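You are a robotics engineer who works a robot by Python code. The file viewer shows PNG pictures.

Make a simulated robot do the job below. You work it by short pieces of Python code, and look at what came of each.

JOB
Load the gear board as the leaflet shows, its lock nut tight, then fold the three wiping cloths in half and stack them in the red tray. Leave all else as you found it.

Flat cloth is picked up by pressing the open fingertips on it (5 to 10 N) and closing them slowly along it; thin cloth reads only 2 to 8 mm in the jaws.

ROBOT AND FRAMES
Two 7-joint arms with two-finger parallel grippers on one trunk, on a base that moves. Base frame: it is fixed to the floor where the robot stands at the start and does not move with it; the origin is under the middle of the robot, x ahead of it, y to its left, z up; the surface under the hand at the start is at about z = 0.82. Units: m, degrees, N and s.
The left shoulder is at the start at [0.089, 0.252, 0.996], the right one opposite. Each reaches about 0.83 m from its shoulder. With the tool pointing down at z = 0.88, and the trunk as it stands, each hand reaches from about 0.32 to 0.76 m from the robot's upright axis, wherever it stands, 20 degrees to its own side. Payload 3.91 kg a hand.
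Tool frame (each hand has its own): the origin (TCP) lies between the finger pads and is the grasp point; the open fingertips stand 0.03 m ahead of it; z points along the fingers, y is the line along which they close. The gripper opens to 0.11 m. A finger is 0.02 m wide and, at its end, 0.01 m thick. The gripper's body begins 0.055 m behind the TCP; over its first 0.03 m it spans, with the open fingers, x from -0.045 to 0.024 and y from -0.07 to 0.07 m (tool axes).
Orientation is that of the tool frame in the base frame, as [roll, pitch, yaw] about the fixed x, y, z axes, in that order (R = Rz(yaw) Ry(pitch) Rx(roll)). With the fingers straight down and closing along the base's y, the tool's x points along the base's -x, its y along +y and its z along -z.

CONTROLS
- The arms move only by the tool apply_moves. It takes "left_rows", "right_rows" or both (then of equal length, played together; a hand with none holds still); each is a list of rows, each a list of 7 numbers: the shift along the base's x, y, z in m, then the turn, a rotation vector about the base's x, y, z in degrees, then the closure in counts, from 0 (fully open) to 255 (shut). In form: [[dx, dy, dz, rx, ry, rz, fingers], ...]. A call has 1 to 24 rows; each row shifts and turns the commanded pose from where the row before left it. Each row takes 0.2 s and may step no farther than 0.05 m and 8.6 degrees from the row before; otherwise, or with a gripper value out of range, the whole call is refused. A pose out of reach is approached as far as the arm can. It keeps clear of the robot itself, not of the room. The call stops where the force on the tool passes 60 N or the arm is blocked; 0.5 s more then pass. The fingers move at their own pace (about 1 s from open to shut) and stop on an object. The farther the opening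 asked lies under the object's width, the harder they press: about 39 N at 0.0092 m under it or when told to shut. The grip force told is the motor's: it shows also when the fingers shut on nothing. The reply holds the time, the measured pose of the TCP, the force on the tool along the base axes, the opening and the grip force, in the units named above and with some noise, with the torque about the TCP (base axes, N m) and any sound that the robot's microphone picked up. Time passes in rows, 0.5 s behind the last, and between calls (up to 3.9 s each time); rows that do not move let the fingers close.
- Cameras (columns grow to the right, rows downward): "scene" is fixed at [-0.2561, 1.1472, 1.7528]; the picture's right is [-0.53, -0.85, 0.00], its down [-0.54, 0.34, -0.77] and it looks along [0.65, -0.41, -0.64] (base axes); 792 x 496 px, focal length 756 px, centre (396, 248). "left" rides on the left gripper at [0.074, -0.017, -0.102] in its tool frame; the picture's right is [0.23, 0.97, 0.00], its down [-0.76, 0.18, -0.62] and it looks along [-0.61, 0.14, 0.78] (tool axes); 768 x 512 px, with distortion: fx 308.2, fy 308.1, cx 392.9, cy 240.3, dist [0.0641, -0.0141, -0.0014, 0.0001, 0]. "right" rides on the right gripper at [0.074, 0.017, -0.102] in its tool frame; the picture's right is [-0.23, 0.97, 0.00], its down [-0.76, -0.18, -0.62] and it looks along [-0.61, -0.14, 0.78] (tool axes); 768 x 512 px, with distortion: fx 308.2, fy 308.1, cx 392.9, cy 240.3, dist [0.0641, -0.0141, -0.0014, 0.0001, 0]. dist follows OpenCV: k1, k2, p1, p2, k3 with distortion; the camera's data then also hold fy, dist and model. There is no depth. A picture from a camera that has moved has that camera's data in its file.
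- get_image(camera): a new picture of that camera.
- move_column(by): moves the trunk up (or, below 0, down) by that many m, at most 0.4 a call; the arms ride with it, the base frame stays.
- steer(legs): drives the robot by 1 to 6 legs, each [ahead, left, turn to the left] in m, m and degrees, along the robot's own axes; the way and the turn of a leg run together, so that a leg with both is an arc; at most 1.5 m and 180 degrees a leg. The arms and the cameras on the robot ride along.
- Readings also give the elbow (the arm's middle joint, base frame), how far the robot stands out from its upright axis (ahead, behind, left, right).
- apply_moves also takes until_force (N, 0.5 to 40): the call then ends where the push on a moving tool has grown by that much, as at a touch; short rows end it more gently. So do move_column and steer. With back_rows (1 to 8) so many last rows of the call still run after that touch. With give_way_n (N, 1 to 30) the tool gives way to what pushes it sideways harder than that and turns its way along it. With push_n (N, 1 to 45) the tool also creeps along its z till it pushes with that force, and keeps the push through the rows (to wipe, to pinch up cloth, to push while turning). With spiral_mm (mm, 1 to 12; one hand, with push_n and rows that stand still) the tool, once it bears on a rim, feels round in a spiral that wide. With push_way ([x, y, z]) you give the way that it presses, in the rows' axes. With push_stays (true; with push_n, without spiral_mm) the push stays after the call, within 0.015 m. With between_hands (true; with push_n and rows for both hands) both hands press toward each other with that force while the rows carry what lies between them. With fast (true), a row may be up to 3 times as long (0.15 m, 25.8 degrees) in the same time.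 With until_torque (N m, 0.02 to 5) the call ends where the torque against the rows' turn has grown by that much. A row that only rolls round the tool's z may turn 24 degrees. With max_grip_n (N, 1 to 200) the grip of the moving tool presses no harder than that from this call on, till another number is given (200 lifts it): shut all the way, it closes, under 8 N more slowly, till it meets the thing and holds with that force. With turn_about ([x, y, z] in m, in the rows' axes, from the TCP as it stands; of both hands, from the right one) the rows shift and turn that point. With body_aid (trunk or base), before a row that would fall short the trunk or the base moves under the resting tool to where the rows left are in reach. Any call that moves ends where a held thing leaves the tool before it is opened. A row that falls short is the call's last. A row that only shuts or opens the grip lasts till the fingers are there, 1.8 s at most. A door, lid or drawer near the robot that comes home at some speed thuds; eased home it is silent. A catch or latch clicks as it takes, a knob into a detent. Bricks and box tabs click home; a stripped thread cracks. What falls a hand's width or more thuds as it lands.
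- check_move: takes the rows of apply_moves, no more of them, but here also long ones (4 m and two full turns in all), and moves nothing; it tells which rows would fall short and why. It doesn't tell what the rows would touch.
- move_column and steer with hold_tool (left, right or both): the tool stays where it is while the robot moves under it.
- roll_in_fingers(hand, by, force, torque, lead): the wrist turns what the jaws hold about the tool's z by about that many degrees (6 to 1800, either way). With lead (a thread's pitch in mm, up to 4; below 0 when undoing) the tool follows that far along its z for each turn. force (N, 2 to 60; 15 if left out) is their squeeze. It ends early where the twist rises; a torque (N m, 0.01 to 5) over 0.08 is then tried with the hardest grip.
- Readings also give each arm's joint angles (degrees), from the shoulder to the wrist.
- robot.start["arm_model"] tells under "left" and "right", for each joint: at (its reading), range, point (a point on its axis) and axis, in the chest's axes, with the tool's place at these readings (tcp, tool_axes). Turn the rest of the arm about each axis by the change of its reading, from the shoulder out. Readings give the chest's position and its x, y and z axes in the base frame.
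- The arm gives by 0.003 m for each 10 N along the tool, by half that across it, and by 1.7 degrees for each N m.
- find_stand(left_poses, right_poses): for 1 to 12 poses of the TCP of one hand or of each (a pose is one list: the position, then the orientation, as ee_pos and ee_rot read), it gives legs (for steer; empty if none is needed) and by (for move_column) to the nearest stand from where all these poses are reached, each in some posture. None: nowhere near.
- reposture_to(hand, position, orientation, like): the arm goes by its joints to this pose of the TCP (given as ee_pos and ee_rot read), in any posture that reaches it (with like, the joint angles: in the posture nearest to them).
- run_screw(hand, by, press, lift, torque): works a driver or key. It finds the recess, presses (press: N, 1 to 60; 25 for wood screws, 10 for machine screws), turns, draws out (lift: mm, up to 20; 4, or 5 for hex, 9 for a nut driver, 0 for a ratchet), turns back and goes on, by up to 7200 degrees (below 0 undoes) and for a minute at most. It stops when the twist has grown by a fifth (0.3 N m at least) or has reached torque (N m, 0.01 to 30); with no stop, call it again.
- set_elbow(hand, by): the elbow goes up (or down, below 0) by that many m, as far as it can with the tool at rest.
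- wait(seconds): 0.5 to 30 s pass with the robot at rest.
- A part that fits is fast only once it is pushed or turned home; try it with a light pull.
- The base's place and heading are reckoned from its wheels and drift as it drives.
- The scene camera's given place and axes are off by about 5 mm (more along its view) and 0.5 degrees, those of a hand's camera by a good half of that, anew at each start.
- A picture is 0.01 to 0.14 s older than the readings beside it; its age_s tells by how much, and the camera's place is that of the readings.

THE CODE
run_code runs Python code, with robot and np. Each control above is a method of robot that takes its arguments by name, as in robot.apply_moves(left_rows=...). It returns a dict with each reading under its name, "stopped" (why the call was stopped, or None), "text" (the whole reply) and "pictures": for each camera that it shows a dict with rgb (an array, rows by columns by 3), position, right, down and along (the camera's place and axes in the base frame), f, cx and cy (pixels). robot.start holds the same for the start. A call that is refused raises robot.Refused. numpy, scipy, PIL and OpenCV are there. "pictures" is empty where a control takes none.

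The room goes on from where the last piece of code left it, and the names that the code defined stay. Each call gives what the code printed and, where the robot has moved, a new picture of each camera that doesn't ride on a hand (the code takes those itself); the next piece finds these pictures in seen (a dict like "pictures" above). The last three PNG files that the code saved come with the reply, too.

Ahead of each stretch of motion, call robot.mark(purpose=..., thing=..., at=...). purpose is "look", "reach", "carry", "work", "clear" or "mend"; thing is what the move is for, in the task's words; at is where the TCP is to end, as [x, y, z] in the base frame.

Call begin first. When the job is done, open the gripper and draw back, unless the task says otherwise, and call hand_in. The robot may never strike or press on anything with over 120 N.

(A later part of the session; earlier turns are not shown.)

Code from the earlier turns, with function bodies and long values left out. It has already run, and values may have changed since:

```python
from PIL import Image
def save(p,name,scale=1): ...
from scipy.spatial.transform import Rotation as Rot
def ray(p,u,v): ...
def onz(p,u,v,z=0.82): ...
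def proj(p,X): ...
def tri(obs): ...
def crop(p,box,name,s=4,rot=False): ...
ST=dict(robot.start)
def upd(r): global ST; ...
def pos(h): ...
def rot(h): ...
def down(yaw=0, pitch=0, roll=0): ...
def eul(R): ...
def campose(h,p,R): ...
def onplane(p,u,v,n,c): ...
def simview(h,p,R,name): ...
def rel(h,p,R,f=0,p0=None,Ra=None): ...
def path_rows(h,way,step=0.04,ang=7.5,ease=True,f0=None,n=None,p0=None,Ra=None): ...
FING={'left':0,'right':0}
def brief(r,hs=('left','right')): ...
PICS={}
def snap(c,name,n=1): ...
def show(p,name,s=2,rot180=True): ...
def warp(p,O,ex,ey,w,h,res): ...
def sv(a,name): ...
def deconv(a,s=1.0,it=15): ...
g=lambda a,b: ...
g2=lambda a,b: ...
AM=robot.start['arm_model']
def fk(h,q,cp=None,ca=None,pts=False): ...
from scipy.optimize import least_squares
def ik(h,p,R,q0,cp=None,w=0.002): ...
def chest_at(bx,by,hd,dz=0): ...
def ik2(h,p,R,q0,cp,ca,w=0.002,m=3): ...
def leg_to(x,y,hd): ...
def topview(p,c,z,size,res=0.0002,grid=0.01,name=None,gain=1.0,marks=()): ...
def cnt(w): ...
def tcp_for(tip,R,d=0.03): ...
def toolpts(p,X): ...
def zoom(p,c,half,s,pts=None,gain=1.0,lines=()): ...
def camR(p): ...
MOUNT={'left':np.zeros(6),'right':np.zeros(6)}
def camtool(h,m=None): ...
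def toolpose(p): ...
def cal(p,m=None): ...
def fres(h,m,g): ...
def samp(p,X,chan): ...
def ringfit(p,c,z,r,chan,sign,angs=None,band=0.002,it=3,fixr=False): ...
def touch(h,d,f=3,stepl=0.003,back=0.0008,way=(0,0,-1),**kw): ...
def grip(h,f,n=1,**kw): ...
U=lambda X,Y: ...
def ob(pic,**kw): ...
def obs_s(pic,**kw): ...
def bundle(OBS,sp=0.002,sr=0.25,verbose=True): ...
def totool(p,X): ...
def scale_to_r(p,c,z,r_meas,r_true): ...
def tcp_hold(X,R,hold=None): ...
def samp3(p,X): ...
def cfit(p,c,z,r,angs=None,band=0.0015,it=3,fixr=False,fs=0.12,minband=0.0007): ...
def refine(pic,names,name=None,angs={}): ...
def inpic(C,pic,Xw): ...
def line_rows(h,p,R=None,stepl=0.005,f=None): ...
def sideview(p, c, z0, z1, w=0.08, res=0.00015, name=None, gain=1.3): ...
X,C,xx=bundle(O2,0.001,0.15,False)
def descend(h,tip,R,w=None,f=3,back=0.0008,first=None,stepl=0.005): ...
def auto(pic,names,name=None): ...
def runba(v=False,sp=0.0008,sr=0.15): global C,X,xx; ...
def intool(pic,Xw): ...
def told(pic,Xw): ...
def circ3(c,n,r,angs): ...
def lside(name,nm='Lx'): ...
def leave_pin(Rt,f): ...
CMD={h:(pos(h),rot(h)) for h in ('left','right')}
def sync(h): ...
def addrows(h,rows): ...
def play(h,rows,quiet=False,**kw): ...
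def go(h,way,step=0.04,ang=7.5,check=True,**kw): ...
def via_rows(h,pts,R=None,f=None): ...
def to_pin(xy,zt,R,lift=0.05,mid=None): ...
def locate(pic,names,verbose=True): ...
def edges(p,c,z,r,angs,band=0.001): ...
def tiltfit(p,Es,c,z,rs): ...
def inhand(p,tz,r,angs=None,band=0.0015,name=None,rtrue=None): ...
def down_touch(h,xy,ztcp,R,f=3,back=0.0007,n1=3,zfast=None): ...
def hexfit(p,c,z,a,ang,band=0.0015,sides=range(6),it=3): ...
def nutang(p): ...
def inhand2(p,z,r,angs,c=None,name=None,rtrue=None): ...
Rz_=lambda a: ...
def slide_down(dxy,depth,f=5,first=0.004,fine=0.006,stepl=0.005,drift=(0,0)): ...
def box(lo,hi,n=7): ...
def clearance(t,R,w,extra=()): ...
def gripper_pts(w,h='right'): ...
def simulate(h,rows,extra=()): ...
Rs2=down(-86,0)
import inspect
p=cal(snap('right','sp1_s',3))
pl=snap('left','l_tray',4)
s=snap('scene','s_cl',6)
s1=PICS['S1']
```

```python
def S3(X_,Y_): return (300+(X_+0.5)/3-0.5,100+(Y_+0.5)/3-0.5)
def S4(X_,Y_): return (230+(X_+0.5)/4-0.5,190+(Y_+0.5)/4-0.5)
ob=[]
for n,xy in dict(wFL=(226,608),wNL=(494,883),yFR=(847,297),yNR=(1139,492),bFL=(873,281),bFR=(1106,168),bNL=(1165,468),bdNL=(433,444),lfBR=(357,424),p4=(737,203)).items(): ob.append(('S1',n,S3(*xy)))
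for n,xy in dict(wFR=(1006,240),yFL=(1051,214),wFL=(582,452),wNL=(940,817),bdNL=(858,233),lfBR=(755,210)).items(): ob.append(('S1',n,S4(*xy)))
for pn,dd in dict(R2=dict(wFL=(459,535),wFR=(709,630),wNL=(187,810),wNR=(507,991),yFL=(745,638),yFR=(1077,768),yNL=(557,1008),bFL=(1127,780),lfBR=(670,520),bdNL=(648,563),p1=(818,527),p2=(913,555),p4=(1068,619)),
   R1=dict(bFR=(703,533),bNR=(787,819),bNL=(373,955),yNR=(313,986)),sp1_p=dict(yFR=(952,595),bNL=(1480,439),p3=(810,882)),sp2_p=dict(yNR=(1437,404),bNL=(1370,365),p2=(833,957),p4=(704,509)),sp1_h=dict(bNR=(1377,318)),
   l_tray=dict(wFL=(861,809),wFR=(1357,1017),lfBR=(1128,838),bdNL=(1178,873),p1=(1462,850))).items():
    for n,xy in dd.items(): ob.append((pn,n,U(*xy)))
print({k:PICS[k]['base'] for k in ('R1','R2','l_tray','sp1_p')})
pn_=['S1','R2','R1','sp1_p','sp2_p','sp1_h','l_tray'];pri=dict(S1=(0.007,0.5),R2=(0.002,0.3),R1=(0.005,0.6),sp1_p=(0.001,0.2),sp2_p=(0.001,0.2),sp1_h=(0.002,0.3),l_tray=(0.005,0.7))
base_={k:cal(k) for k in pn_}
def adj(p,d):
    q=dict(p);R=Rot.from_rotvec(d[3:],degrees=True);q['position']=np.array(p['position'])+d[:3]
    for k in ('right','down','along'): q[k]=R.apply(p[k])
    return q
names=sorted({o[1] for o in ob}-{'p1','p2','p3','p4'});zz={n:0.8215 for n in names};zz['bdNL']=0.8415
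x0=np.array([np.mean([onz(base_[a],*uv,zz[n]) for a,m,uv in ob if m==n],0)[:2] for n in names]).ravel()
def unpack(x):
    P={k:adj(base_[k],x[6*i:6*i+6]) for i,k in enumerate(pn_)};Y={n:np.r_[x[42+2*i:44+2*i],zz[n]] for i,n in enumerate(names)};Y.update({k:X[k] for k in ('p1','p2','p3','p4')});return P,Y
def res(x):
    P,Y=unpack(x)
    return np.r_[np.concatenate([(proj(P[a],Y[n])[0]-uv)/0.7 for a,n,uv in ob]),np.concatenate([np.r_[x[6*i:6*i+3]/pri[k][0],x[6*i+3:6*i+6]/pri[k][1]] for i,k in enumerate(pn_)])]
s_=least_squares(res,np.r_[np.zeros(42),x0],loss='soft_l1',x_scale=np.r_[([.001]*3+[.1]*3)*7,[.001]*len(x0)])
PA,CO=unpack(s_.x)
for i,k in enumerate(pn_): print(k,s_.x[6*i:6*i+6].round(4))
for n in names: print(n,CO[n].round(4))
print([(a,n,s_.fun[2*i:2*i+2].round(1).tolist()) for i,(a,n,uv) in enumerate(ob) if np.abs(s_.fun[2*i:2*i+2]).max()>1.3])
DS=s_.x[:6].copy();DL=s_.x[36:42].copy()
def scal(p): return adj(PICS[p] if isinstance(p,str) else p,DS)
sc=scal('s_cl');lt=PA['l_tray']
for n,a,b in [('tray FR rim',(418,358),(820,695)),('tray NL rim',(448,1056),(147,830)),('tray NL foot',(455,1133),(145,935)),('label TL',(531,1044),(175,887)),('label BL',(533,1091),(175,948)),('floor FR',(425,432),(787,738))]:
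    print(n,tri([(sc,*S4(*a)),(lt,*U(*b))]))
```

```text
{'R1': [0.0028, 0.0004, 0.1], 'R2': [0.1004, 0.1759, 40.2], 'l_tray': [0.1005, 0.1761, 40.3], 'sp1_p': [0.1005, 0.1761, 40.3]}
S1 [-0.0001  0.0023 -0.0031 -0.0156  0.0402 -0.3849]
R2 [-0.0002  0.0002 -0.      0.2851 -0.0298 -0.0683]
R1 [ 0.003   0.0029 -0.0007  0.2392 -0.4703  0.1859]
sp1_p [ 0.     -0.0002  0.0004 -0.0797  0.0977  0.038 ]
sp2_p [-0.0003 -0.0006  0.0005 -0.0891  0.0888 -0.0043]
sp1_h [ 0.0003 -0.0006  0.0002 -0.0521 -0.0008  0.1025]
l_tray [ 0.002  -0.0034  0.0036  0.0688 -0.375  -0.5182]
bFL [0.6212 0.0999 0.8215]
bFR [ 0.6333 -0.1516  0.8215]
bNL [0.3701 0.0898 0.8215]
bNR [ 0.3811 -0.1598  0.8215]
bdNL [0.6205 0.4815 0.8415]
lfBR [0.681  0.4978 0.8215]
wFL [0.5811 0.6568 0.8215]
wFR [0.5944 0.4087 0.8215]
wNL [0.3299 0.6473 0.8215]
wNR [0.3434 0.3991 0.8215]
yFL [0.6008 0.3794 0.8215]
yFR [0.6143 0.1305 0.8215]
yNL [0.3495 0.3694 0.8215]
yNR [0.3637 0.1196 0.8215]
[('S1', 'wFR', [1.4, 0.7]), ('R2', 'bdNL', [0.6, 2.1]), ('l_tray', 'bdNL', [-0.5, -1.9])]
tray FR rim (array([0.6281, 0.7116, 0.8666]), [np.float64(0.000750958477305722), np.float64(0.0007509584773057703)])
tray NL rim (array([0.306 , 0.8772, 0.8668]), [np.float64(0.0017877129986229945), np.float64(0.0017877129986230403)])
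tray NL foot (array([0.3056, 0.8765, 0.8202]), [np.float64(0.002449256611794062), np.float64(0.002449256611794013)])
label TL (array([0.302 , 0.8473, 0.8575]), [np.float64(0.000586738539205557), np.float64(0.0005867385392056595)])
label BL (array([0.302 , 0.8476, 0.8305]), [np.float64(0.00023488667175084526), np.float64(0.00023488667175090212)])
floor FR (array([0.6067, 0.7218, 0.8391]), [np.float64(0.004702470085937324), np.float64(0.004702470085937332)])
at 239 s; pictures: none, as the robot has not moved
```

```python
a=topview(sc,(0.45,0.80),0.867,(0.46,0.36),0.0006,0.02,None,1.2);b=topview(lt,(0.45,0.80),0.867,(0.46,0.36),0.0006,0.02,None,1.5)
sv(np.concatenate([a,b],1),'a.png')
Image.fromarray(sc['rgb']).crop((0,0,400,496)).resize((1200,1488),Image.BICUBIC).save('b.png')
r1=PA['R1']
for z in (0.3,0.45): print('bin',z,[onz(r1,*U(*xy),z).round(2) for xy in [(1265,800),(1400,1005),(1490,770)]])
print('bin foot',[onz(r1,*U(*xy),0).round(2) for xy in [(1185,865),(1245,990)]],'leg',onz(r1,*U(1275,768),0).round(2))
```

```text
bin 0.3 [array([ 0.38, -0.9 ,  0.3 ]), array([ 0.15, -0.88,  0.3 ]), array([ 0.35, -1.24,  0.3 ])]
bin 0.45 [array([ 0.36, -0.78,  0.45]), array([ 0.17, -0.76,  0.45]), array([ 0.34, -1.06,  0.45])]
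bin foot [array([ 0.35, -0.93,  0.  ]), array([ 0.17, -0.9 ,  0.  ])] leg [ 0.46 -1.21  0.  ]
at 239 s; pictures: a.png, b.png
```

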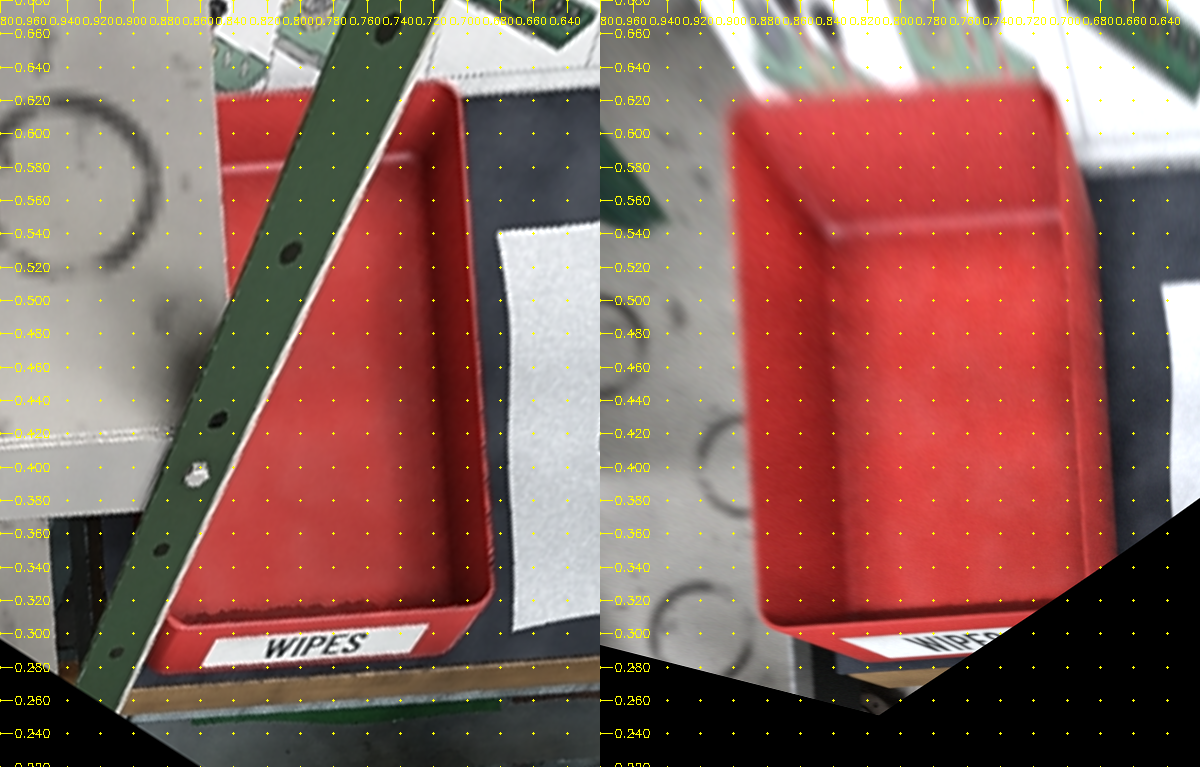

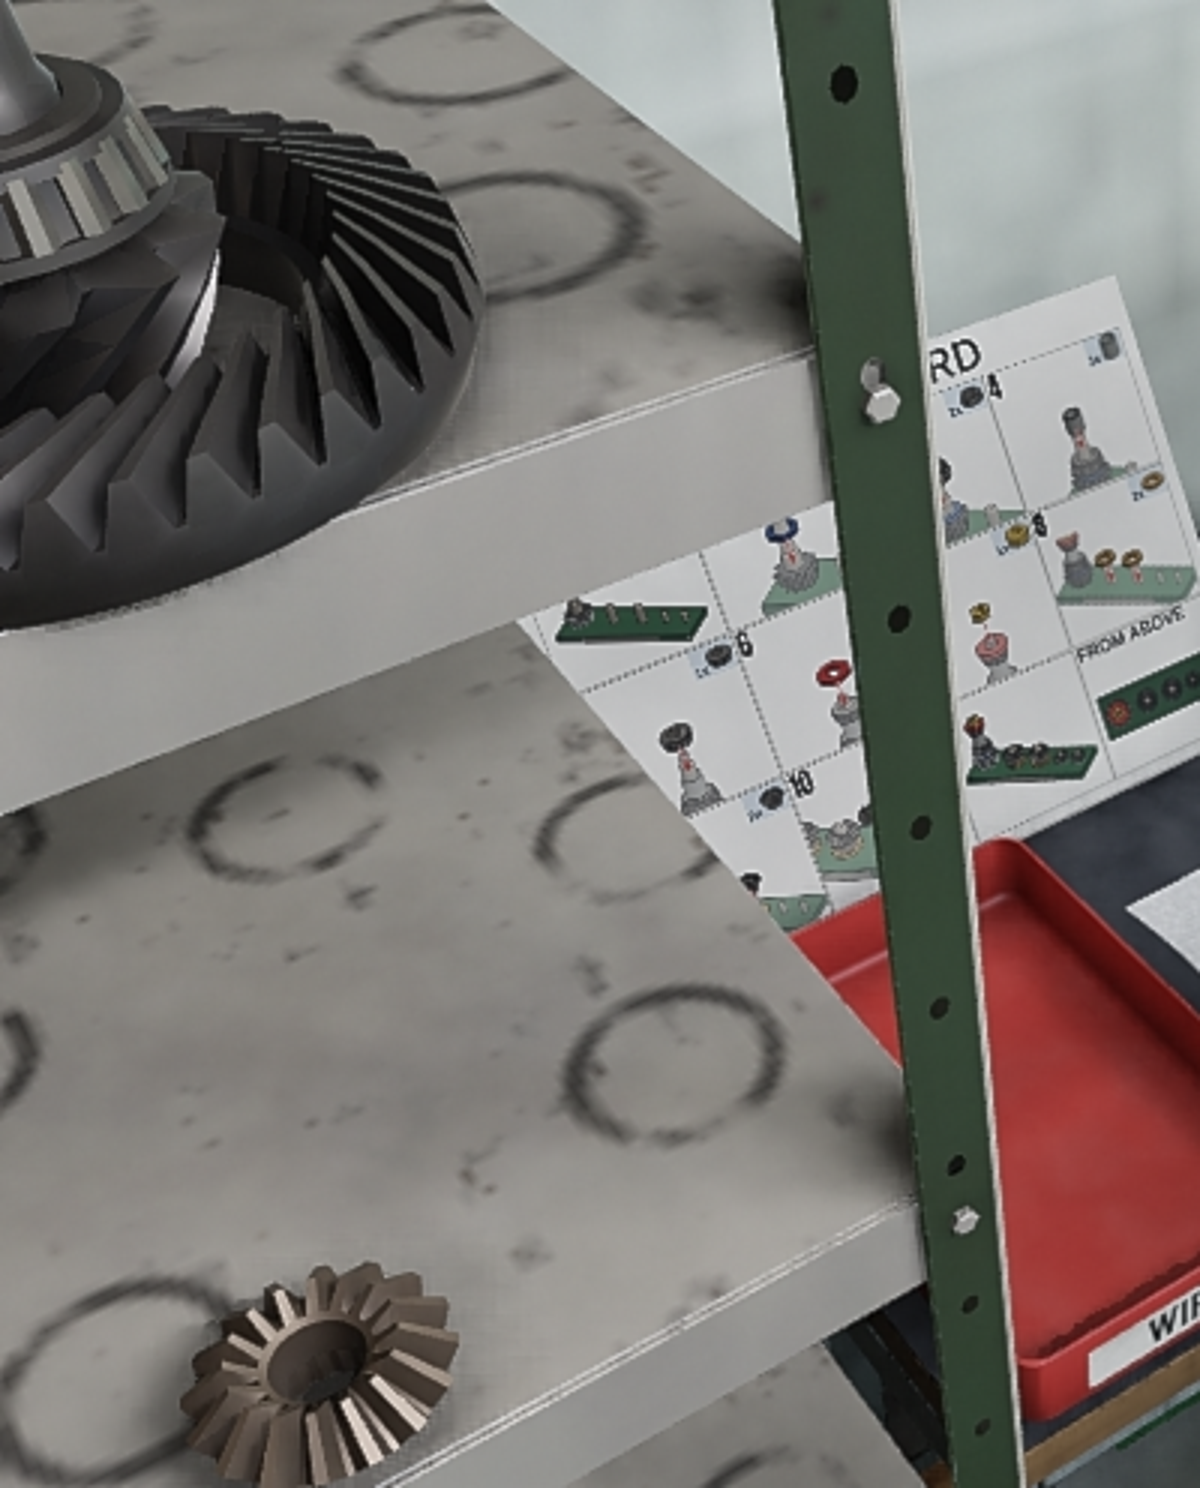

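```python
def plane(p,a,b):
    n=np.cross(ray(p,*a),ray(p,*b));n/=np.linalg.norm(n);return n,n@p['position']
def line2(P1,P2,xs=(0.15,0.3,0.5,0.7)):
    out=[]
    for x in xs:
        A=np.array([P1[0][1:],P2[0][1:]]);b=np.array([P1[1]-P1[0][0]*x,P2[1]-P2[0][0]*x]);out.append(np.r_[x,np.linalg.solve(A,b)].round(3))
    return out
T3=lambda a,b:((a+.5)/3-.5,(b+.5)/3-.5)
Pm=plane(sc,T3(520,620),T3(900,1070));Pl=plane(sc,T3(830,1350),T3(920,1488))
print('low',line2(Pl,plane(lt,U(0,905),U(140,852))))
for a,b in [((0,100),(115,140)),((0,135),(135,172)),((0,240),(200,298))]: print('mid',line2(Pm,plane(lt,U(*a),U(*b))))
for z in (1.1,1.15,1.2): print('corner',z,onz(sc,*T3(915,1200),z).round(3),onz(sc,*T3(990,1165),z).round(3))
for z in (1.45,1.5,1.55): print('corner top',z,onz(sc,*T3(815,350),z).round(3))
```

```text
low [array([0.15 , 0.935, 0.827]), array([0.3  , 0.937, 0.817]), array([0.5  , 0.938, 0.804]), array([0.7  , 0.94 , 0.792])]
mid [array([0.15 , 0.926, 1.126]), array([0.3  , 0.935, 1.127]), array([0.5  , 0.948, 1.128]), array([0.7  , 0.961, 1.129])]
mid [array([0.15 , 0.918, 1.106]), array([0.3  , 0.931, 1.116]), array([0.5  , 0.949, 1.129]), array([0.7  , 0.966, 1.142])]
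mid [array([0.15 , 0.914, 1.096]), array([0.3  , 0.916, 1.079]), array([0.5  , 0.92 , 1.057]), array([0.7  , 0.923, 1.035])]
corner 1.1 [0.241 0.949 1.1  ] [0.241 0.918 1.1  ]
corner 1.15 [0.203 0.964 1.15 ] [0.202 0.936 1.15 ]
corner 1.2 [0.164 0.98  1.2  ] [0.164 0.954 1.2  ]
corner top 1.45 [0.239 0.949 1.45 ]
corner top 1.5 [0.156 0.983 1.5  ]
corner top 1.55 [0.074 1.016 1.55 ]
at 239 s; pictures: none, as the robot has not moved
```

```python
cr=camtool('right')
def onpl(c,uv,axis,val):
    d=ray(c,*uv);return c['position']+d*(val-c['position'][axis])/d[axis]
fr=[((279,438),0,0.024),((539,403),0,0.024),((1047,328),0,0.024),((1234,298),0,0.024),((741,59),0,0.024),((507,737),1,0.055),((507,660),1,0.055),((987,630),1,-0.055),((951,568),1,-0.055)]
FP=np.array([onpl(cr,U(*a),ax,v) for a,ax,v in fr]);print(FP.round(4))
ul=np.array([U(*a) for a in [(317,343),(484,369),(930,434),(1152,465),(586,149),(525,632),(555,573),(980,732),(979,652)]])
print((proj(camtool('left'),FP)-ul).round(1))
wt=np.array([1,1,1,1,0.3,1,1,1,1])[:,None]
s_=least_squares(lambda m:np.r_[((proj(camtool('left',m),FP)-ul)*wt/0.8).ravel(),m[:3]/0.003,m[3:]/0.4],np.zeros(6),x_scale=[.001]*3+[.1]*3,loss='soft_l1')
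print(s_.x.round(4),s_.fun.round(1))
ML=s_.x.copy()
a=topview(cal('sp1_s'),(0.56,0.21),0.8215,(0.16,0.22),0.0002,0.01,'a.png',1.3)
```

```text
[[ 0.024   0.0451 -0.067 ]
 [ 0.024   0.0248 -0.0669]
 [ 0.024  -0.0244 -0.0663]
 [ 0.024  -0.045  -0.0661]
 [ 0.024   0.0063 -0.0898]
 [ 0.0116  0.055   0.0254]
 [-0.0063  0.055   0.0251]
 [ 0.0115 -0.055   0.0272]
 [-0.0075 -0.055   0.0278]]
[[ 19.2  29.6]
 [ 11.4  27.9]
 [-11.1  23.3]
 [-23.7  22.4]
 [  1.1  56.2]
 [  5.9   3.8]
 [  4.6   4.4]
 [ -4.6   1.4]
 [ -3.9  -0.4]]
[ 0.0002 -0.0004 -0.0075 -0.4027  0.9248  0.4187] [ 0.3  0.8  0.2  0.7 -0.2 -0.5  0.5 -0.2 -2.2 -0.3 -0.3 -0.5 -0.1 -0.5 -0.6  2.1 -0.1 -1.8  0.1 -0.1 -2.5 -1.   2.3  1. ]
at 239 s; pictures: a.png
```

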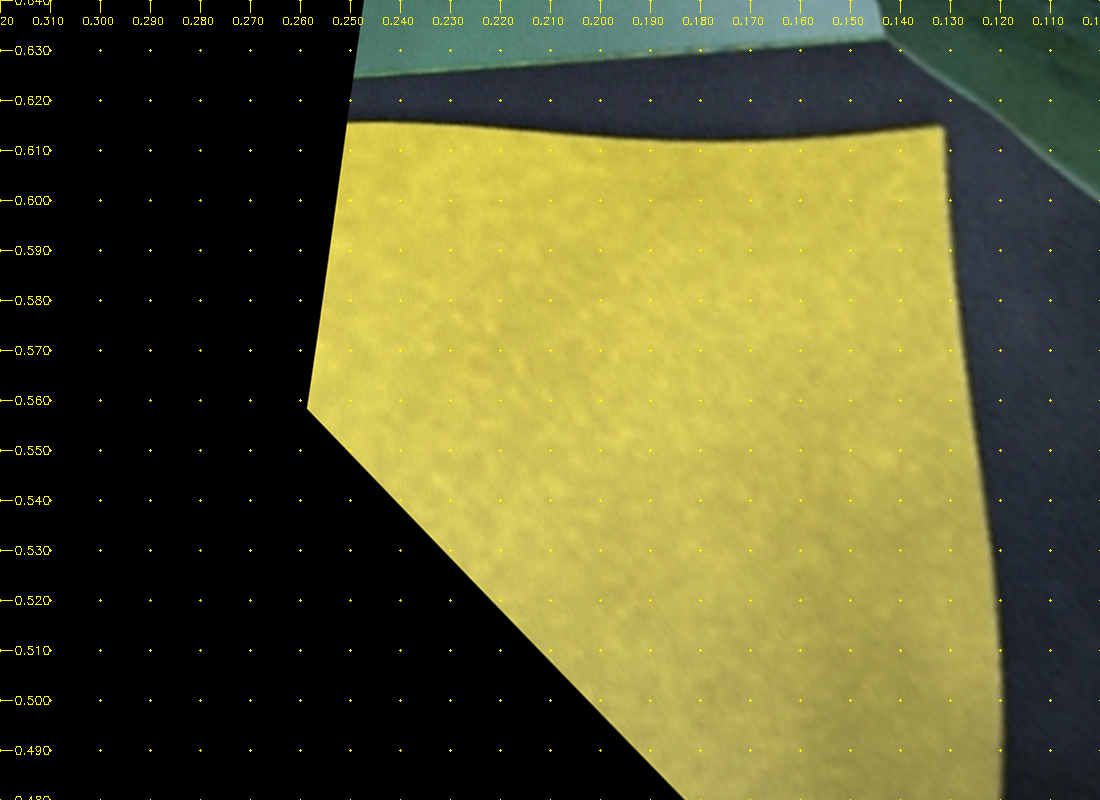

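```python
MOUNT['left']=ML
lt2=cal('l_tray')
for n,xy in dict(wFL=(861,809),wFR=(1357,1017),lfBR=(1128,838)).items(): print(n,(onz(lt2,*U(*xy),0.8215)-CO[n]).round(4))
def ik3(h,p,R,q0,cp,ca,ez=-0.03):
    lo,hi=np.array(AM[h]['range']).T;Rt=R.as_matrix();lo=lo.copy();hi=hi.copy();lo[6]-=40;hi[6]+=40;q0=np.clip(q0,lo+3.1,hi-3.1)
    def f(q):
        t,M,J=fk(h,q,cp,ca,pts=True)
        return np.r_[(t-p)*1000,Rot.from_matrix(M@Rt.T).as_rotvec(degrees=True)*3,(q-q0)*0.002,(J[3][0][2]-J[1][0][2]-ez)*10]
    s=least_squares(f,q0,bounds=(lo+3,hi-3),max_nfev=60)
    return s.x,np.linalg.norm(s.fun[:3]),fk(h,s.x,cp,ca,pts=True)[2]
def seg(a,b,n=12): return np.linspace(a,b,n)
def armpts(J,t):
    return np.concatenate([seg(J[1][0],J[3][0]),seg(J[3][0],J[5][0]),seg(J[5][0],J[6][0]+(t-J[6][0])*0.4,6)])
def shelf_d(P):
    dy=(0.922+0.06*(np.maximum(P[:,0],0.2)-0.2))-P[:,1];dx=0.195-P[:,0]
    return np.where((dx>0)&(dy>0),np.hypot(dx,dy),np.maximum(dx,dy)).min()
def pin_d(P):
    dr=np.linalg.norm(P[:,:2]-[0.677,0.4413],axis=1)-0.027;dz=P[:,2]-0.973
    return np.where((dr>0)&(dz>0),np.hypot(dr,dz),np.maximum(dr,dz)).min()
qL0=np.array(ST['left_joint angles']);qR0=np.array(ST['right_joint angles'])+[0,0,0,0,0,0,80]
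def test(b,lab,c,z,yl=3,yr=-177,ang=3,half=0.1,roll=0):
    cp,ca=chest_at(*b,dz=0.0935);u=np.array([np.cos(np.radians(ang)),np.sin(np.radians(ang)),0]);c=np.r_[c,z]
    Rr=Rot.from_rotvec(u*roll,degrees=True)
    ql,el,JL=ik3('left',tcp_for(c-u*half,Rr*down(yl)),Rr*down(yl),qL0,cp,ca);qr,er,JR=ik3('right',tcp_for(c+u*half,Rr*down(yr)),Rr*down(yr),qR0,cp,ca)
    PL=armpts(JL,c-u*half);PR=armpts(JR,c+u*half)
    print('%-7s L %s e%.0f elb %s shelf %.3f | R %s e%.0f elb %s pin %.3f | arms %.3f'%(lab,ql.round().astype(int).tolist(),el,JL[3][0].round(2),shelf_d(PL),qr.round().astype(int).tolist(),er,JR[3][0].round(2),pin_d(PR),np.linalg.norm(PL[:,None]-PR[None],axis=2).min()))
for b in [(0.05,0.33,60),(0.03,0.34,55),(0.06,0.33,68)]:
    print(b)
    test(b,'pick',(0.462,0.528),0.82);test(b,'lift',(0.462,0.54),0.99);test(b,'rim',(0.468,0.70),0.95);test(b,'lay',(0.467,0.82),0.83,ang=4);test(b,'up',(0.467,0.83),0.92,ang=4)
```

```text
wFL [-0.0247  0.0025  0.    ]
wFR [-0.0252  0.0113  0.    ]
lfBR [-0.0316  0.0096  0.    ]
(0.05, 0.33, 60)
pick    L [121, -17, -95, 91, -95, 87, -128] e0 elb [0.14 0.73 1.06] shelf 0.196 | R [111, 72, -82, 123, -97, 87, 107] e0 elb [0.64 0.24 1.06] pin 0.096 | arms 0.200
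lift    L [125, -20, -68, 88, -92, 112, -130] e0 elb [0.15 0.72 1.1 ] shelf 0.204 | R [121, 66, -62, 117, -80, 112, 110] e0 elb [0.65 0.27 1.09] pin 0.171 | arms 0.200
rim     L [119, -6, -67, 81, -101, 112, -154] e0 elb [0.09 0.78 1.06] shelf 0.165 | R [117, 39, -62, 87, -99, 112, 102] e0 elb [0.61 0.42 1.06] pin 0.096 | arms 0.200
lay     L [121, 2, -89, 66, -95, 89, -172] e0 elb [0.06 0.81 1.06] shelf 0.112 | R [120, 19, -85, 49, -96, 89, 88] e0 elb [0.54 0.52 1.06] pin 0.156 | arms 0.198
up      L [119, -1, -67, 64, -107, 107, -176] e0 elb [0.07 0.8  1.06] shelf 0.109 | R [118, 11, -53, 44, -122, 108, 82] e0 elb [0.51 0.54 1.06] pin 0.188 | arms 0.194
(0.03, 0.34, 55)
pick    L [121, -15, -94, 91, -95, 87, -126] e0 elb [0.15 0.74 1.06] shelf 0.185 | R [115, 66, -85, 117, -97, 87, 103] e0 elb [0.62 0.23 1.06] pin 0.102 | arms 0.200
lift    L [125, -18, -68, 87, -92, 112, -127] e0 elb [0.16 0.73 1.1 ] shelf 0.193 | R [123, 60, -64, 111, -83, 112, 105] e0 elb [0.62 0.27 1.09] pin 0.173 | arms 0.200
rim     L [119, -3, -67, 82, -101, 112, -150] e0 elb [0.1  0.8  1.06] shelf 0.150 | R [118, 32, -62, 80, -102, 112, 96] e0 elb [0.58 0.42 1.06] pin 0.113 | arms 0.200
lay     L [121, 6, -89, 70, -95, 89, -168] e0 elb [0.06 0.83 1.06] shelf 0.099 | R [120, 8, -83, 35, -99, 89, 78] e0 elb [0.49 0.53 1.06] pin 0.198 | arms 0.190
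up      L [119, 4, -68, 68, -105, 107, -171] e0 elb [0.07 0.82 1.06] shelf 0.099 | R [122, -1, -45, 24, -133, 103, 70] e0 elb [0.46 0.55 1.09] pin 0.249 | arms 0.181
(0.06, 0.33, 68)
pick    L [113, -20, -90, 91, -103, 91, -134] e10 elb [0.1  0.72 1.02] shelf 0.220 | R [80, 85, -52, 130, -98, 86, 109] e0 elb [0.65 0.24 1.06] pin 0.095 | arms 0.208
lift    L [155, -20, -90, 85, -62, 81, -141] e4 elb [0.09 0.7  1.23] shelf 0.249 | R [114, 79, -53, 125, -77, 112, 113] e0 elb [0.66 0.28 1.09] pin 0.166 | arms 0.204
rim     L [119, -16, -66, 73, -105, 112, -160] e0 elb [0.08 0.75 1.06] shelf 0.191 | R [115, 53, -60, 98, -94, 111, 107] e0 elb [0.64 0.43 1.06] pin 0.088 | arms 0.200
lay     L [120, -11, -88, 54, -96, 89, -180] e0 elb [0.06 0.77 1.06] shelf 0.119 | R [120, 35, -85, 67, -95, 89, 97] e0 elb [0.59 0.52 1.06] pin 0.125 | arms 0.200
up      L [118, -14, -62, 51, -115, 107, -185] e0 elb [0.08 0.76 1.06] shelf 0.109 | R [118, 30, -63, 63, -107, 107, 94] e0 elb [0.57 0.54 1.06] pin 0.145 | arms 0.200
at 239 s; pictures: none, as the robot has not moved
```

```python
far=[('wFL',(861,809)),('wFR',(1357,1017)),('lfBR',(1128,838)),('bdNL',(1178,873)),('p1',(1462,850))]
def resL(x):
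    m=x[:6];dz=x[12];c=adj(cal('l_tray',m),x[6:12])
    FPz=FP+[0,0,dz]
    return np.r_[((proj(camtool('left',m),FPz)-ul)*wt/1.2).ravel(),np.concatenate([(proj(c,CO[n])[0]-U(*xy))/1.0 for n,xy in far]),m[:3]/0.003,m[3:]/0.35,x[6:9]/0.004,x[9:12]/0.3,dz/0.002]
s_=least_squares(resL,np.zeros(13),x_scale=([.001]*3+[.1]*3)*2+[.001],loss='soft_l1');print(s_.x.round(4));print(s_.fun.round(1))
MOUNT['left']=s_.x[:6].copy()
B1=(0.05,0.33,58.0)
b0=ST['robot x, y, heading'];dh=B1[2]-b0[2]
def pre(P,B=B1):
    b0=ST['robot x, y, heading'];return np.r_[b0[:2],0]+Rz_(b0[2]-B[2]).apply(np.array(P)-np.r_[B[:2],0])
def mid(c):
    n=(CO[c+'NL']+CO[c+'NR'])/2;f=(CO[c+'FL']+CO[c+'FR'])/2;u=(f-n)/np.linalg.norm(f-n);return (n+f)/2,u
cw,uw=mid('w');print(cw,uw,np.degrees(np.arctan2(uw[1],uw[0])))
tR=pre(np.r_[(cw+uw*0.10)[:2],0.945]);RR=down(-177.5-dh);print(tR)
F=cnt(0.052)
way=[((0.6945,0.168,0.905),Rs2,F),((0.675,0.185,0.942),down(-120),F),(tR,RR,F)]
rows=path_rows('right',way,0.03,8.0,p0=CMD['right'][0]+[0,0,0.003],Ra=CMD['right'][1],f0=F)
print(len(rows),robot.check_move(right_rows=rows)['text'])
simulate('right',rows,extra=[((0.6955,0.168),0.022,0.86),((0.6917,0.2193),0.022,0.871),((0.6878,0.282),0.031,0.888)])
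print(leg_to(*B1))
```

```text
[ 0.0005 -0.0005 -0.0061 -0.3437  0.6242  0.31    0.0065 -0.004   0.0048 -0.0487 -0.4987 -0.217   0.0011]
[-0.   1.1 -0.   0.9 -0.1 -0.3  0.4 -0.3 -1.6 -0.   0.2 -0.8  0.2 -0.8 -0.2  0.4  0.1 -2.2 -0.1  0.2  0.7  0.6 -0.5  0.3 -0.2 -1.3 -0.3 -0.   0.2 -0.2 -2.
 -1.   1.8  0.9  1.6 -1.   1.2 -0.2 -1.7 -0.7  0.6]
[0.4622 0.528  0.8215] [0.9993 0.038  0.    ] 2.180627809490375
[0.6497 0.2126 0.945 ]
16 every row is in reach
[0.695 0.167 0.86 ] [223. 150. 136.   3.  27.  76.]
[0.694 0.169 0.879] [226. 150. 138.  20.  26.  74.]
[0.69  0.172 0.892] [229. 147. 139.  32.  29.  68.]
[0.684 0.177 0.901] [230. 139. 141.  41.  35.  62.]
[0.679 0.182 0.907] [228. 133. 145.  47.  39.  58.]
[0.674 0.186 0.909] [227. 127. 150.  49.  41.  53.]
[0.671 0.189 0.91 ] [230. 122. 157.  50.  41.  47.]
[0.668 0.192 0.91 ] [234. 119. 165.  50.  41.  43.]
[0.665 0.195 0.911] [240. 118. 165.  51.  42.  38.]
[0.662 0.198 0.911] [249. 119. 161.  51.  42.  35.]
[0.659 0.201 0.911] [258. 122. 157.  51.  42.  32.]
[0.656 0.204 0.912] [259. 127. 155.  52.  42.  29.]
[0.654 0.207 0.912] [257. 134. 155.  52.  42.  28.]
[0.652 0.209 0.912] [256. 136. 155.  54.  42.  26.]
[0.65  0.212 0.912] [256. 139. 152.  56.  42.  26.]
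[0.65  0.213 0.912] [257. 141. 150.  57.  42.  26.]
[0.08371513790256227, 0.13941621284935454, 17.700000000000003]
at 239 s; pictures: scene
```

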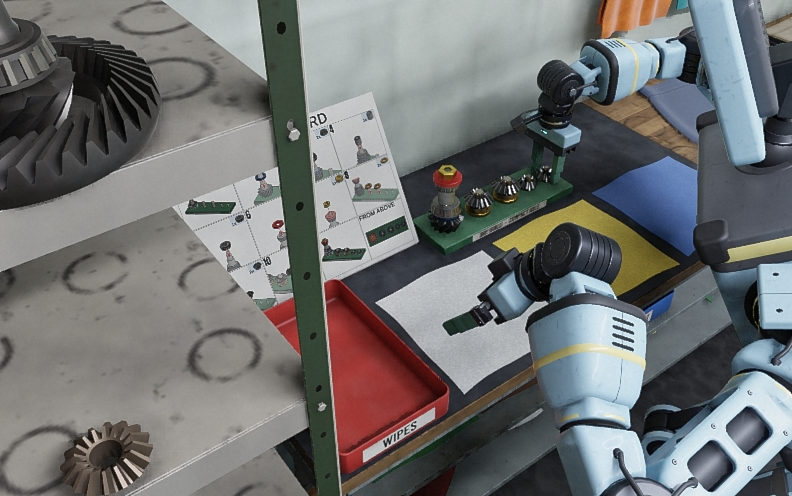

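```python
def rows2(wl,wr,step=0.04,ang=7.5,fl=None,fr=None,ease=True):
    N=None
    for k in range(3):
        a=path_rows('left',wl,step,ang,ease,f0=fl,n=N,p0=CMD['left'][0],Ra=CMD['left'][1]);b=path_rows('right',wr,step,ang,ease,f0=fr,n=N,p0=CMD['right'][0],Ra=CMD['right'][1])
        if len(a)==len(b): break
        N=max(len(a),len(b))
    return a,b
def play2(a,b,quiet=False,**kw):
    r=upd(robot.apply_moves(left_rows=a,right_rows=b,**kw))
    for h,rw in (('left',a),('right',b)):
        FING[h]=rw[-1][6]
        if r['stopped'] or kw.get('push_n'): sync(h)
        else: addrows(h,rw)
    if not quiet:
        brief(r)
        for h in ('left','right'): print('  ',h,'off cmd',((pos(h)-CMD[h][0])*1000).round(1),'elbow',r[h+'_elbow'])
    return r
def chk2(a,b): return robot.check_move(left_rows=a,right_rows=b)['text']
print(CMD['left'][0],pos('left'));sync('left')
F=cnt(0.052);HALF=0.10
RL=down(2.3);RR=down(-177.7)
hL=np.r_[(cw-uw*HALF)[:2],0.925];hR=np.r_[(cw+uw*HALF)[:2],0.925]
robot.mark(purpose='clear',thing='spider gear',at=[0.6955,0.168,0.875])
wl=[(hL,RL,F)]
wr=[((0.6945,0.168,0.903),Rs2,F),((0.655,0.235,0.95),down(-112),F),((0.580,0.40,0.958),down(-150),F),(hR,RR,F)]
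a,b=rows2(wl,wr,0.04,7.5,fr=F);print(len(a),chk2(a,b))
simulate('right',b,extra=[((0.6955,0.168),0.022,0.86),((0.6917,0.2193),0.022,0.871),((0.6878,0.282),0.031,0.888),((0.6825,0.3553),0.031,0.888)])
```

```text
[0.309  0.6398 1.0295] [0.3084 0.6401 1.0298]
15 every row is in reach
[0.695 0.168 0.865] [224. 150. 137.   6.  27.  76. 102.]
[0.692 0.173 0.887] [224. 151. 137.  27.  28.  70. 121.]
[0.682 0.189 0.903] [216. 154. 128.  43.  33.  56. 125.]
[0.669 0.211 0.914] [204. 154. 116.  54.  43.  46. 105.]
[0.655 0.235 0.92 ] [191. 156. 103.  64.  49.  36.  87.]
[0.642 0.259 0.923] [177. 158.  89.  78.  52.  35.  73.]
[0.626 0.288 0.925] [163. 164.  77. 101.  63.  37.  61.]
[0.61  0.319 0.926] [150. 172.  70. 130.  88.  41.  52.]
[0.595 0.352 0.927] [140. 180.  69. 163. 118.  60.  49.]
[0.584 0.385 0.928] [131. 187.  70. 195. 149.  86.  55.]
[0.577 0.417 0.927] [123. 191.  63. 226. 177. 111.  68.]
[0.571 0.449 0.922] [116. 195.  60. 255. 205. 138.  85.]
[0.566 0.483 0.912] [109. 200.  54. 284. 234. 166. 107.]
[0.563 0.516 0.901] [104. 205.  49. 313. 262. 194. 133.]
[0.562 0.532 0.895] [102. 206.  50. 326. 276. 207. 144.]
at 239 s; pictures: scene
```

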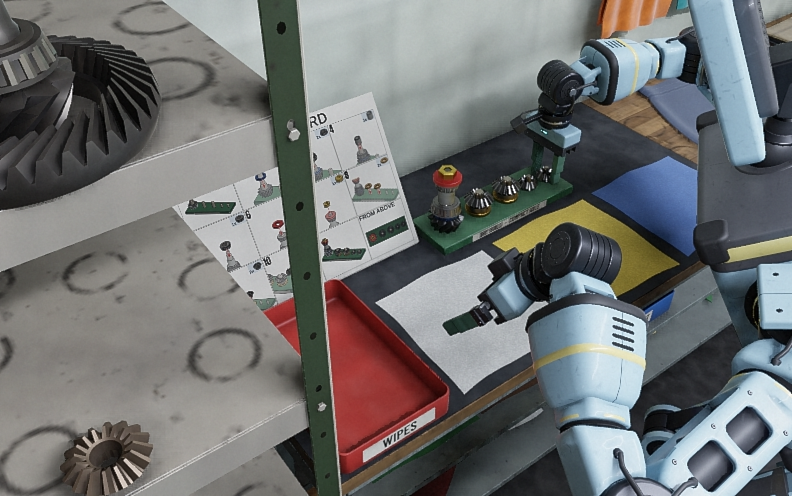

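```python
r=play('right',[[0,0,0,0,0,0,F]],quiet=True)
robot.mark(purpose='reach',thing='white wiping cloth',at=[float(x) for x in hR])
r=play2(a,b)
pr=cal(snap('right','w_hR0',2));pl=cal(snap('left','w_hL0',2));show(pr,'a.png');show(pl,'b.png')
```

```text
t=243.2 stopped=None
 left pos [0.3627, 0.5236, 0.9244] rot [179.8, -0.1, -177.8] F [0.0, 0.1, -0.1] T [-0.03, 0.0, 0.01] w 0.0539 g 0.0
   q [113.2, 30.1, -77.3, 116.9, -91.8, 101.1, -132.2]
 right pos [0.5627, 0.5318, 0.9248] rot [-179.9, -0.2, 2.2] F [0.0, 0.3, 0.0] T [-0.05, -0.02, 0.01] w 0.0522 g 0.0
   q [122.6, 9.9, -88.8, 70.3, -88.7, 92.1, 98.5]
 left joints allow a turn about the tool's z of: [40.0, -300.0] | right joints allow a turn about the tool's z of: [70.0, -270.0]
   left off cmd [ 0.4 -0.6 -0.6] elbow [0.13, 0.718, 1.057]
   right off cmd [ 0.6  0.  -0.2] elbow [0.5901, 0.2239, 1.1021]
at 243 s; pictures: scene, a.png, b.png
```

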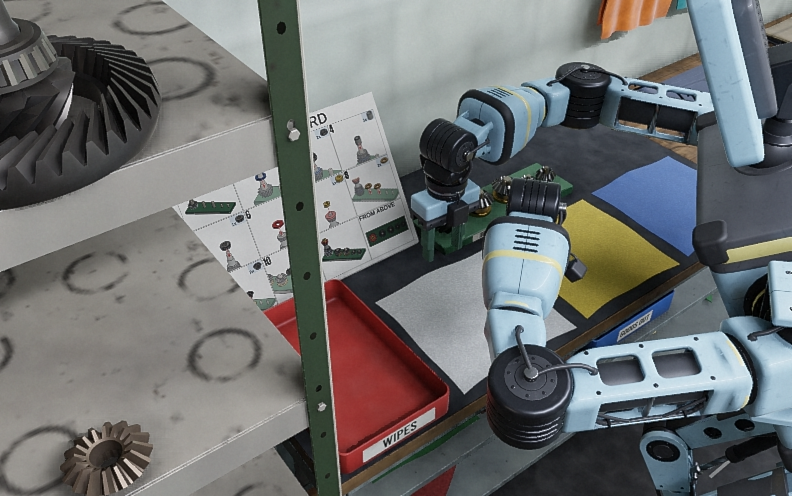

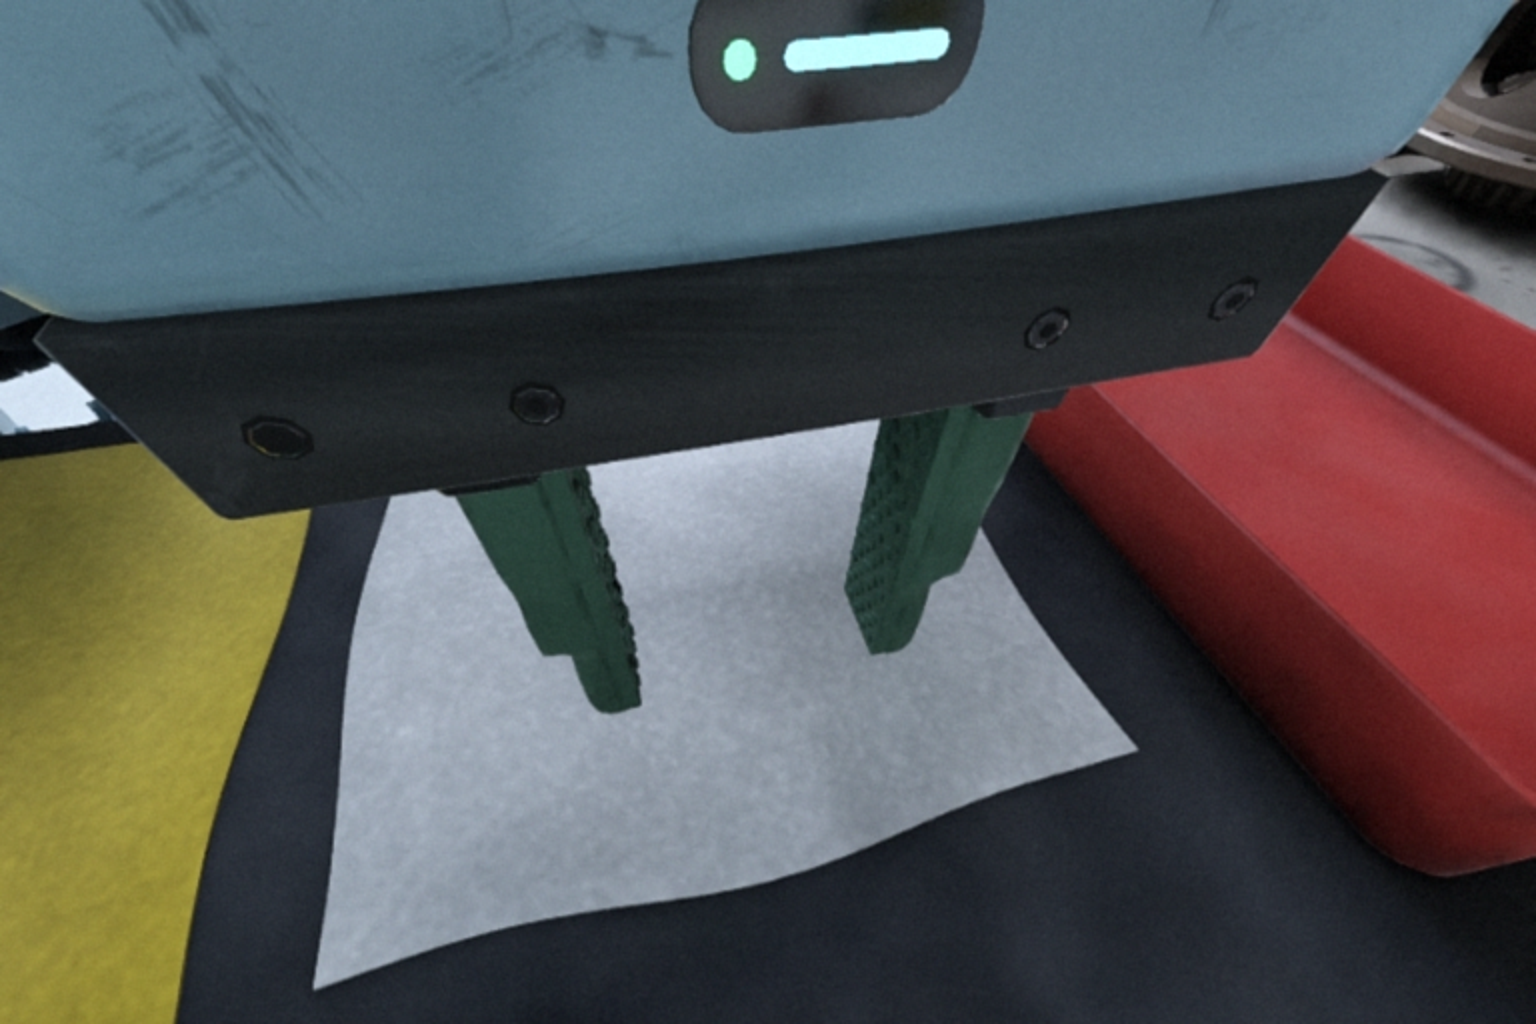

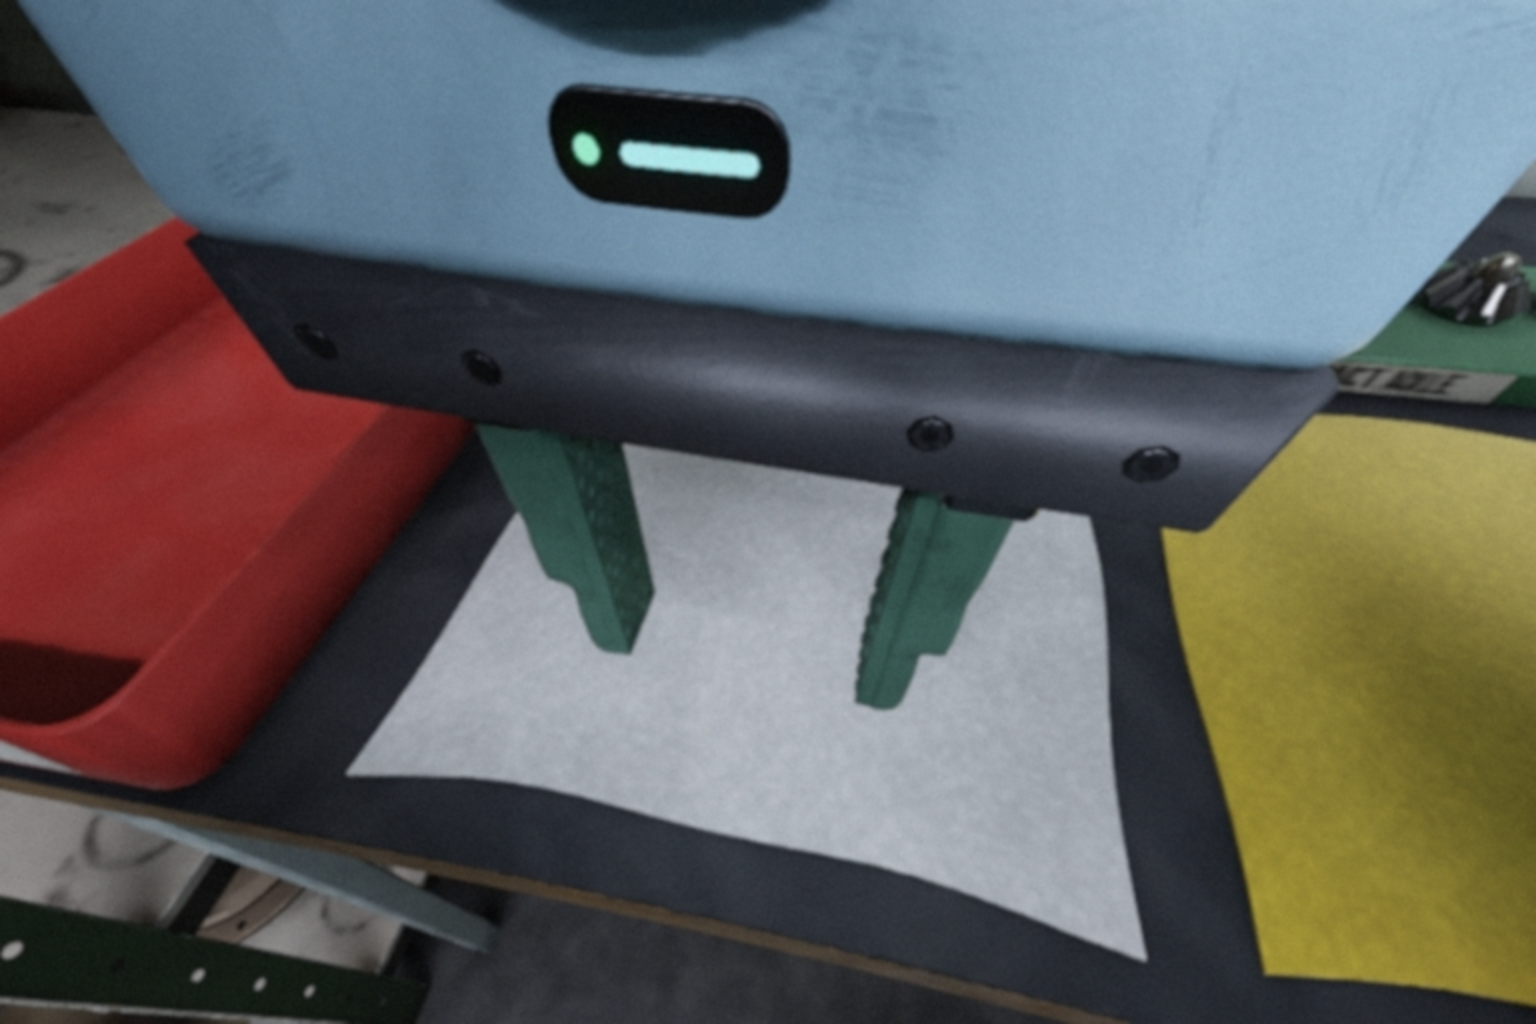

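```python
print('leg foot',onz(pl,*U(490,940),0).round(3),'post foot',onz(pl,*U(422,995),0).round(3))
Pp=plane(sc,T3(895,0),T3(1025,1488))
for e_ in [((0,895),(425,978)),((0,1013),(400,1023))]:
    P2=plane(pl,U(*e_[0]),U(*e_[1]))
    print([np.linalg.solve([Pp[0][:2],P2[0][:2]],[Pp[1]-Pp[0][2]*z,P2[1]-P2[0][2]*z]).round(3) for z in (0.5,0.8,1.1)])
for n,xy in dict(wFR=(314,990),wFL=(1138,750)).items(): print(n,onz(pr,*U(*xy),0.8215).round(4),CO[n])
for n,xy in dict(wNL=(346,774),wNR=(1147,962),yNL=(1265,974)).items(): print(n,onz(pl,*U(*xy),0.8215).round(4),CO[n])
print(leg_to(*B1))
```

```text
leg foot [0.3   0.893 0.   ] post foot [0.226 0.948 0.   ]
[array([0.25 , 0.908]), array([0.253, 0.908]), array([0.255, 0.908])]
[array([0.197, 0.933]), array([0.195, 0.935]), array([0.194, 0.937])]
wFR [0.5994 0.4087 0.8215] [0.5944 0.4087 0.8215]
wFL [0.5863 0.6574 0.8215] [0.5811 0.6568 0.8215]
wNL [0.3213 0.6525 0.8215] [0.3299 0.6473 0.8215]
wNR [0.3347 0.4051 0.8215] [0.3434 0.3991 0.8215]
yNL [0.3407 0.3758 0.8215] [0.3495 0.3694 0.8215]
[0.08371513790256227, 0.13941621284935454, 17.700000000000003]
at 243 s; pictures: none, as the robot has not moved
```

```python
robot.mark(purpose='reach',thing='white wiping cloth',at=[float(x) for x in hR])
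r=upd(robot.steer(legs=[leg_to(*B1)],hold_tool='both'));brief(r);print(r['robot x, y, heading'],r['left_elbow'],r['right_elbow'],r['chest position'])
sync('left');sync('right')
pr=cal(snap('right','w_hR',3));pl=cal(snap('left','w_hL',3));show(pr,'a.png');show(pl,'b.png')
```

```text
t=247.3 stopped=None
 left pos [0.3632, 0.5213, 0.9245] rot [-179.9, 0.0, -178.0] F [0.0, -0.2, 0.2] T [0.02, -0.02, 0.0] w 0.0539 g 0.0
   q [115.4, -14.8, -82.4, 91.8, -94.5, 99.0, -129.7]
 right pos [0.5638, 0.5283, 0.9251] rot [-180.0, -0.1, 2.3] F [-0.2, 0.5, 0.1] T [-0.06, -0.03, 0.01] w 0.0522 g 0.1
   q [120.7, 67.4, -86.2, 118.4, -88.0, 93.6, 106.5]
 
[0.0501, 0.3304, 57.7] [0.139, 0.728, 1.0691] [0.6342, 0.2279, 1.095] [0.0787, 0.3753, 1.1018]
at 247 s; pictures: scene, a.png, b.png
```

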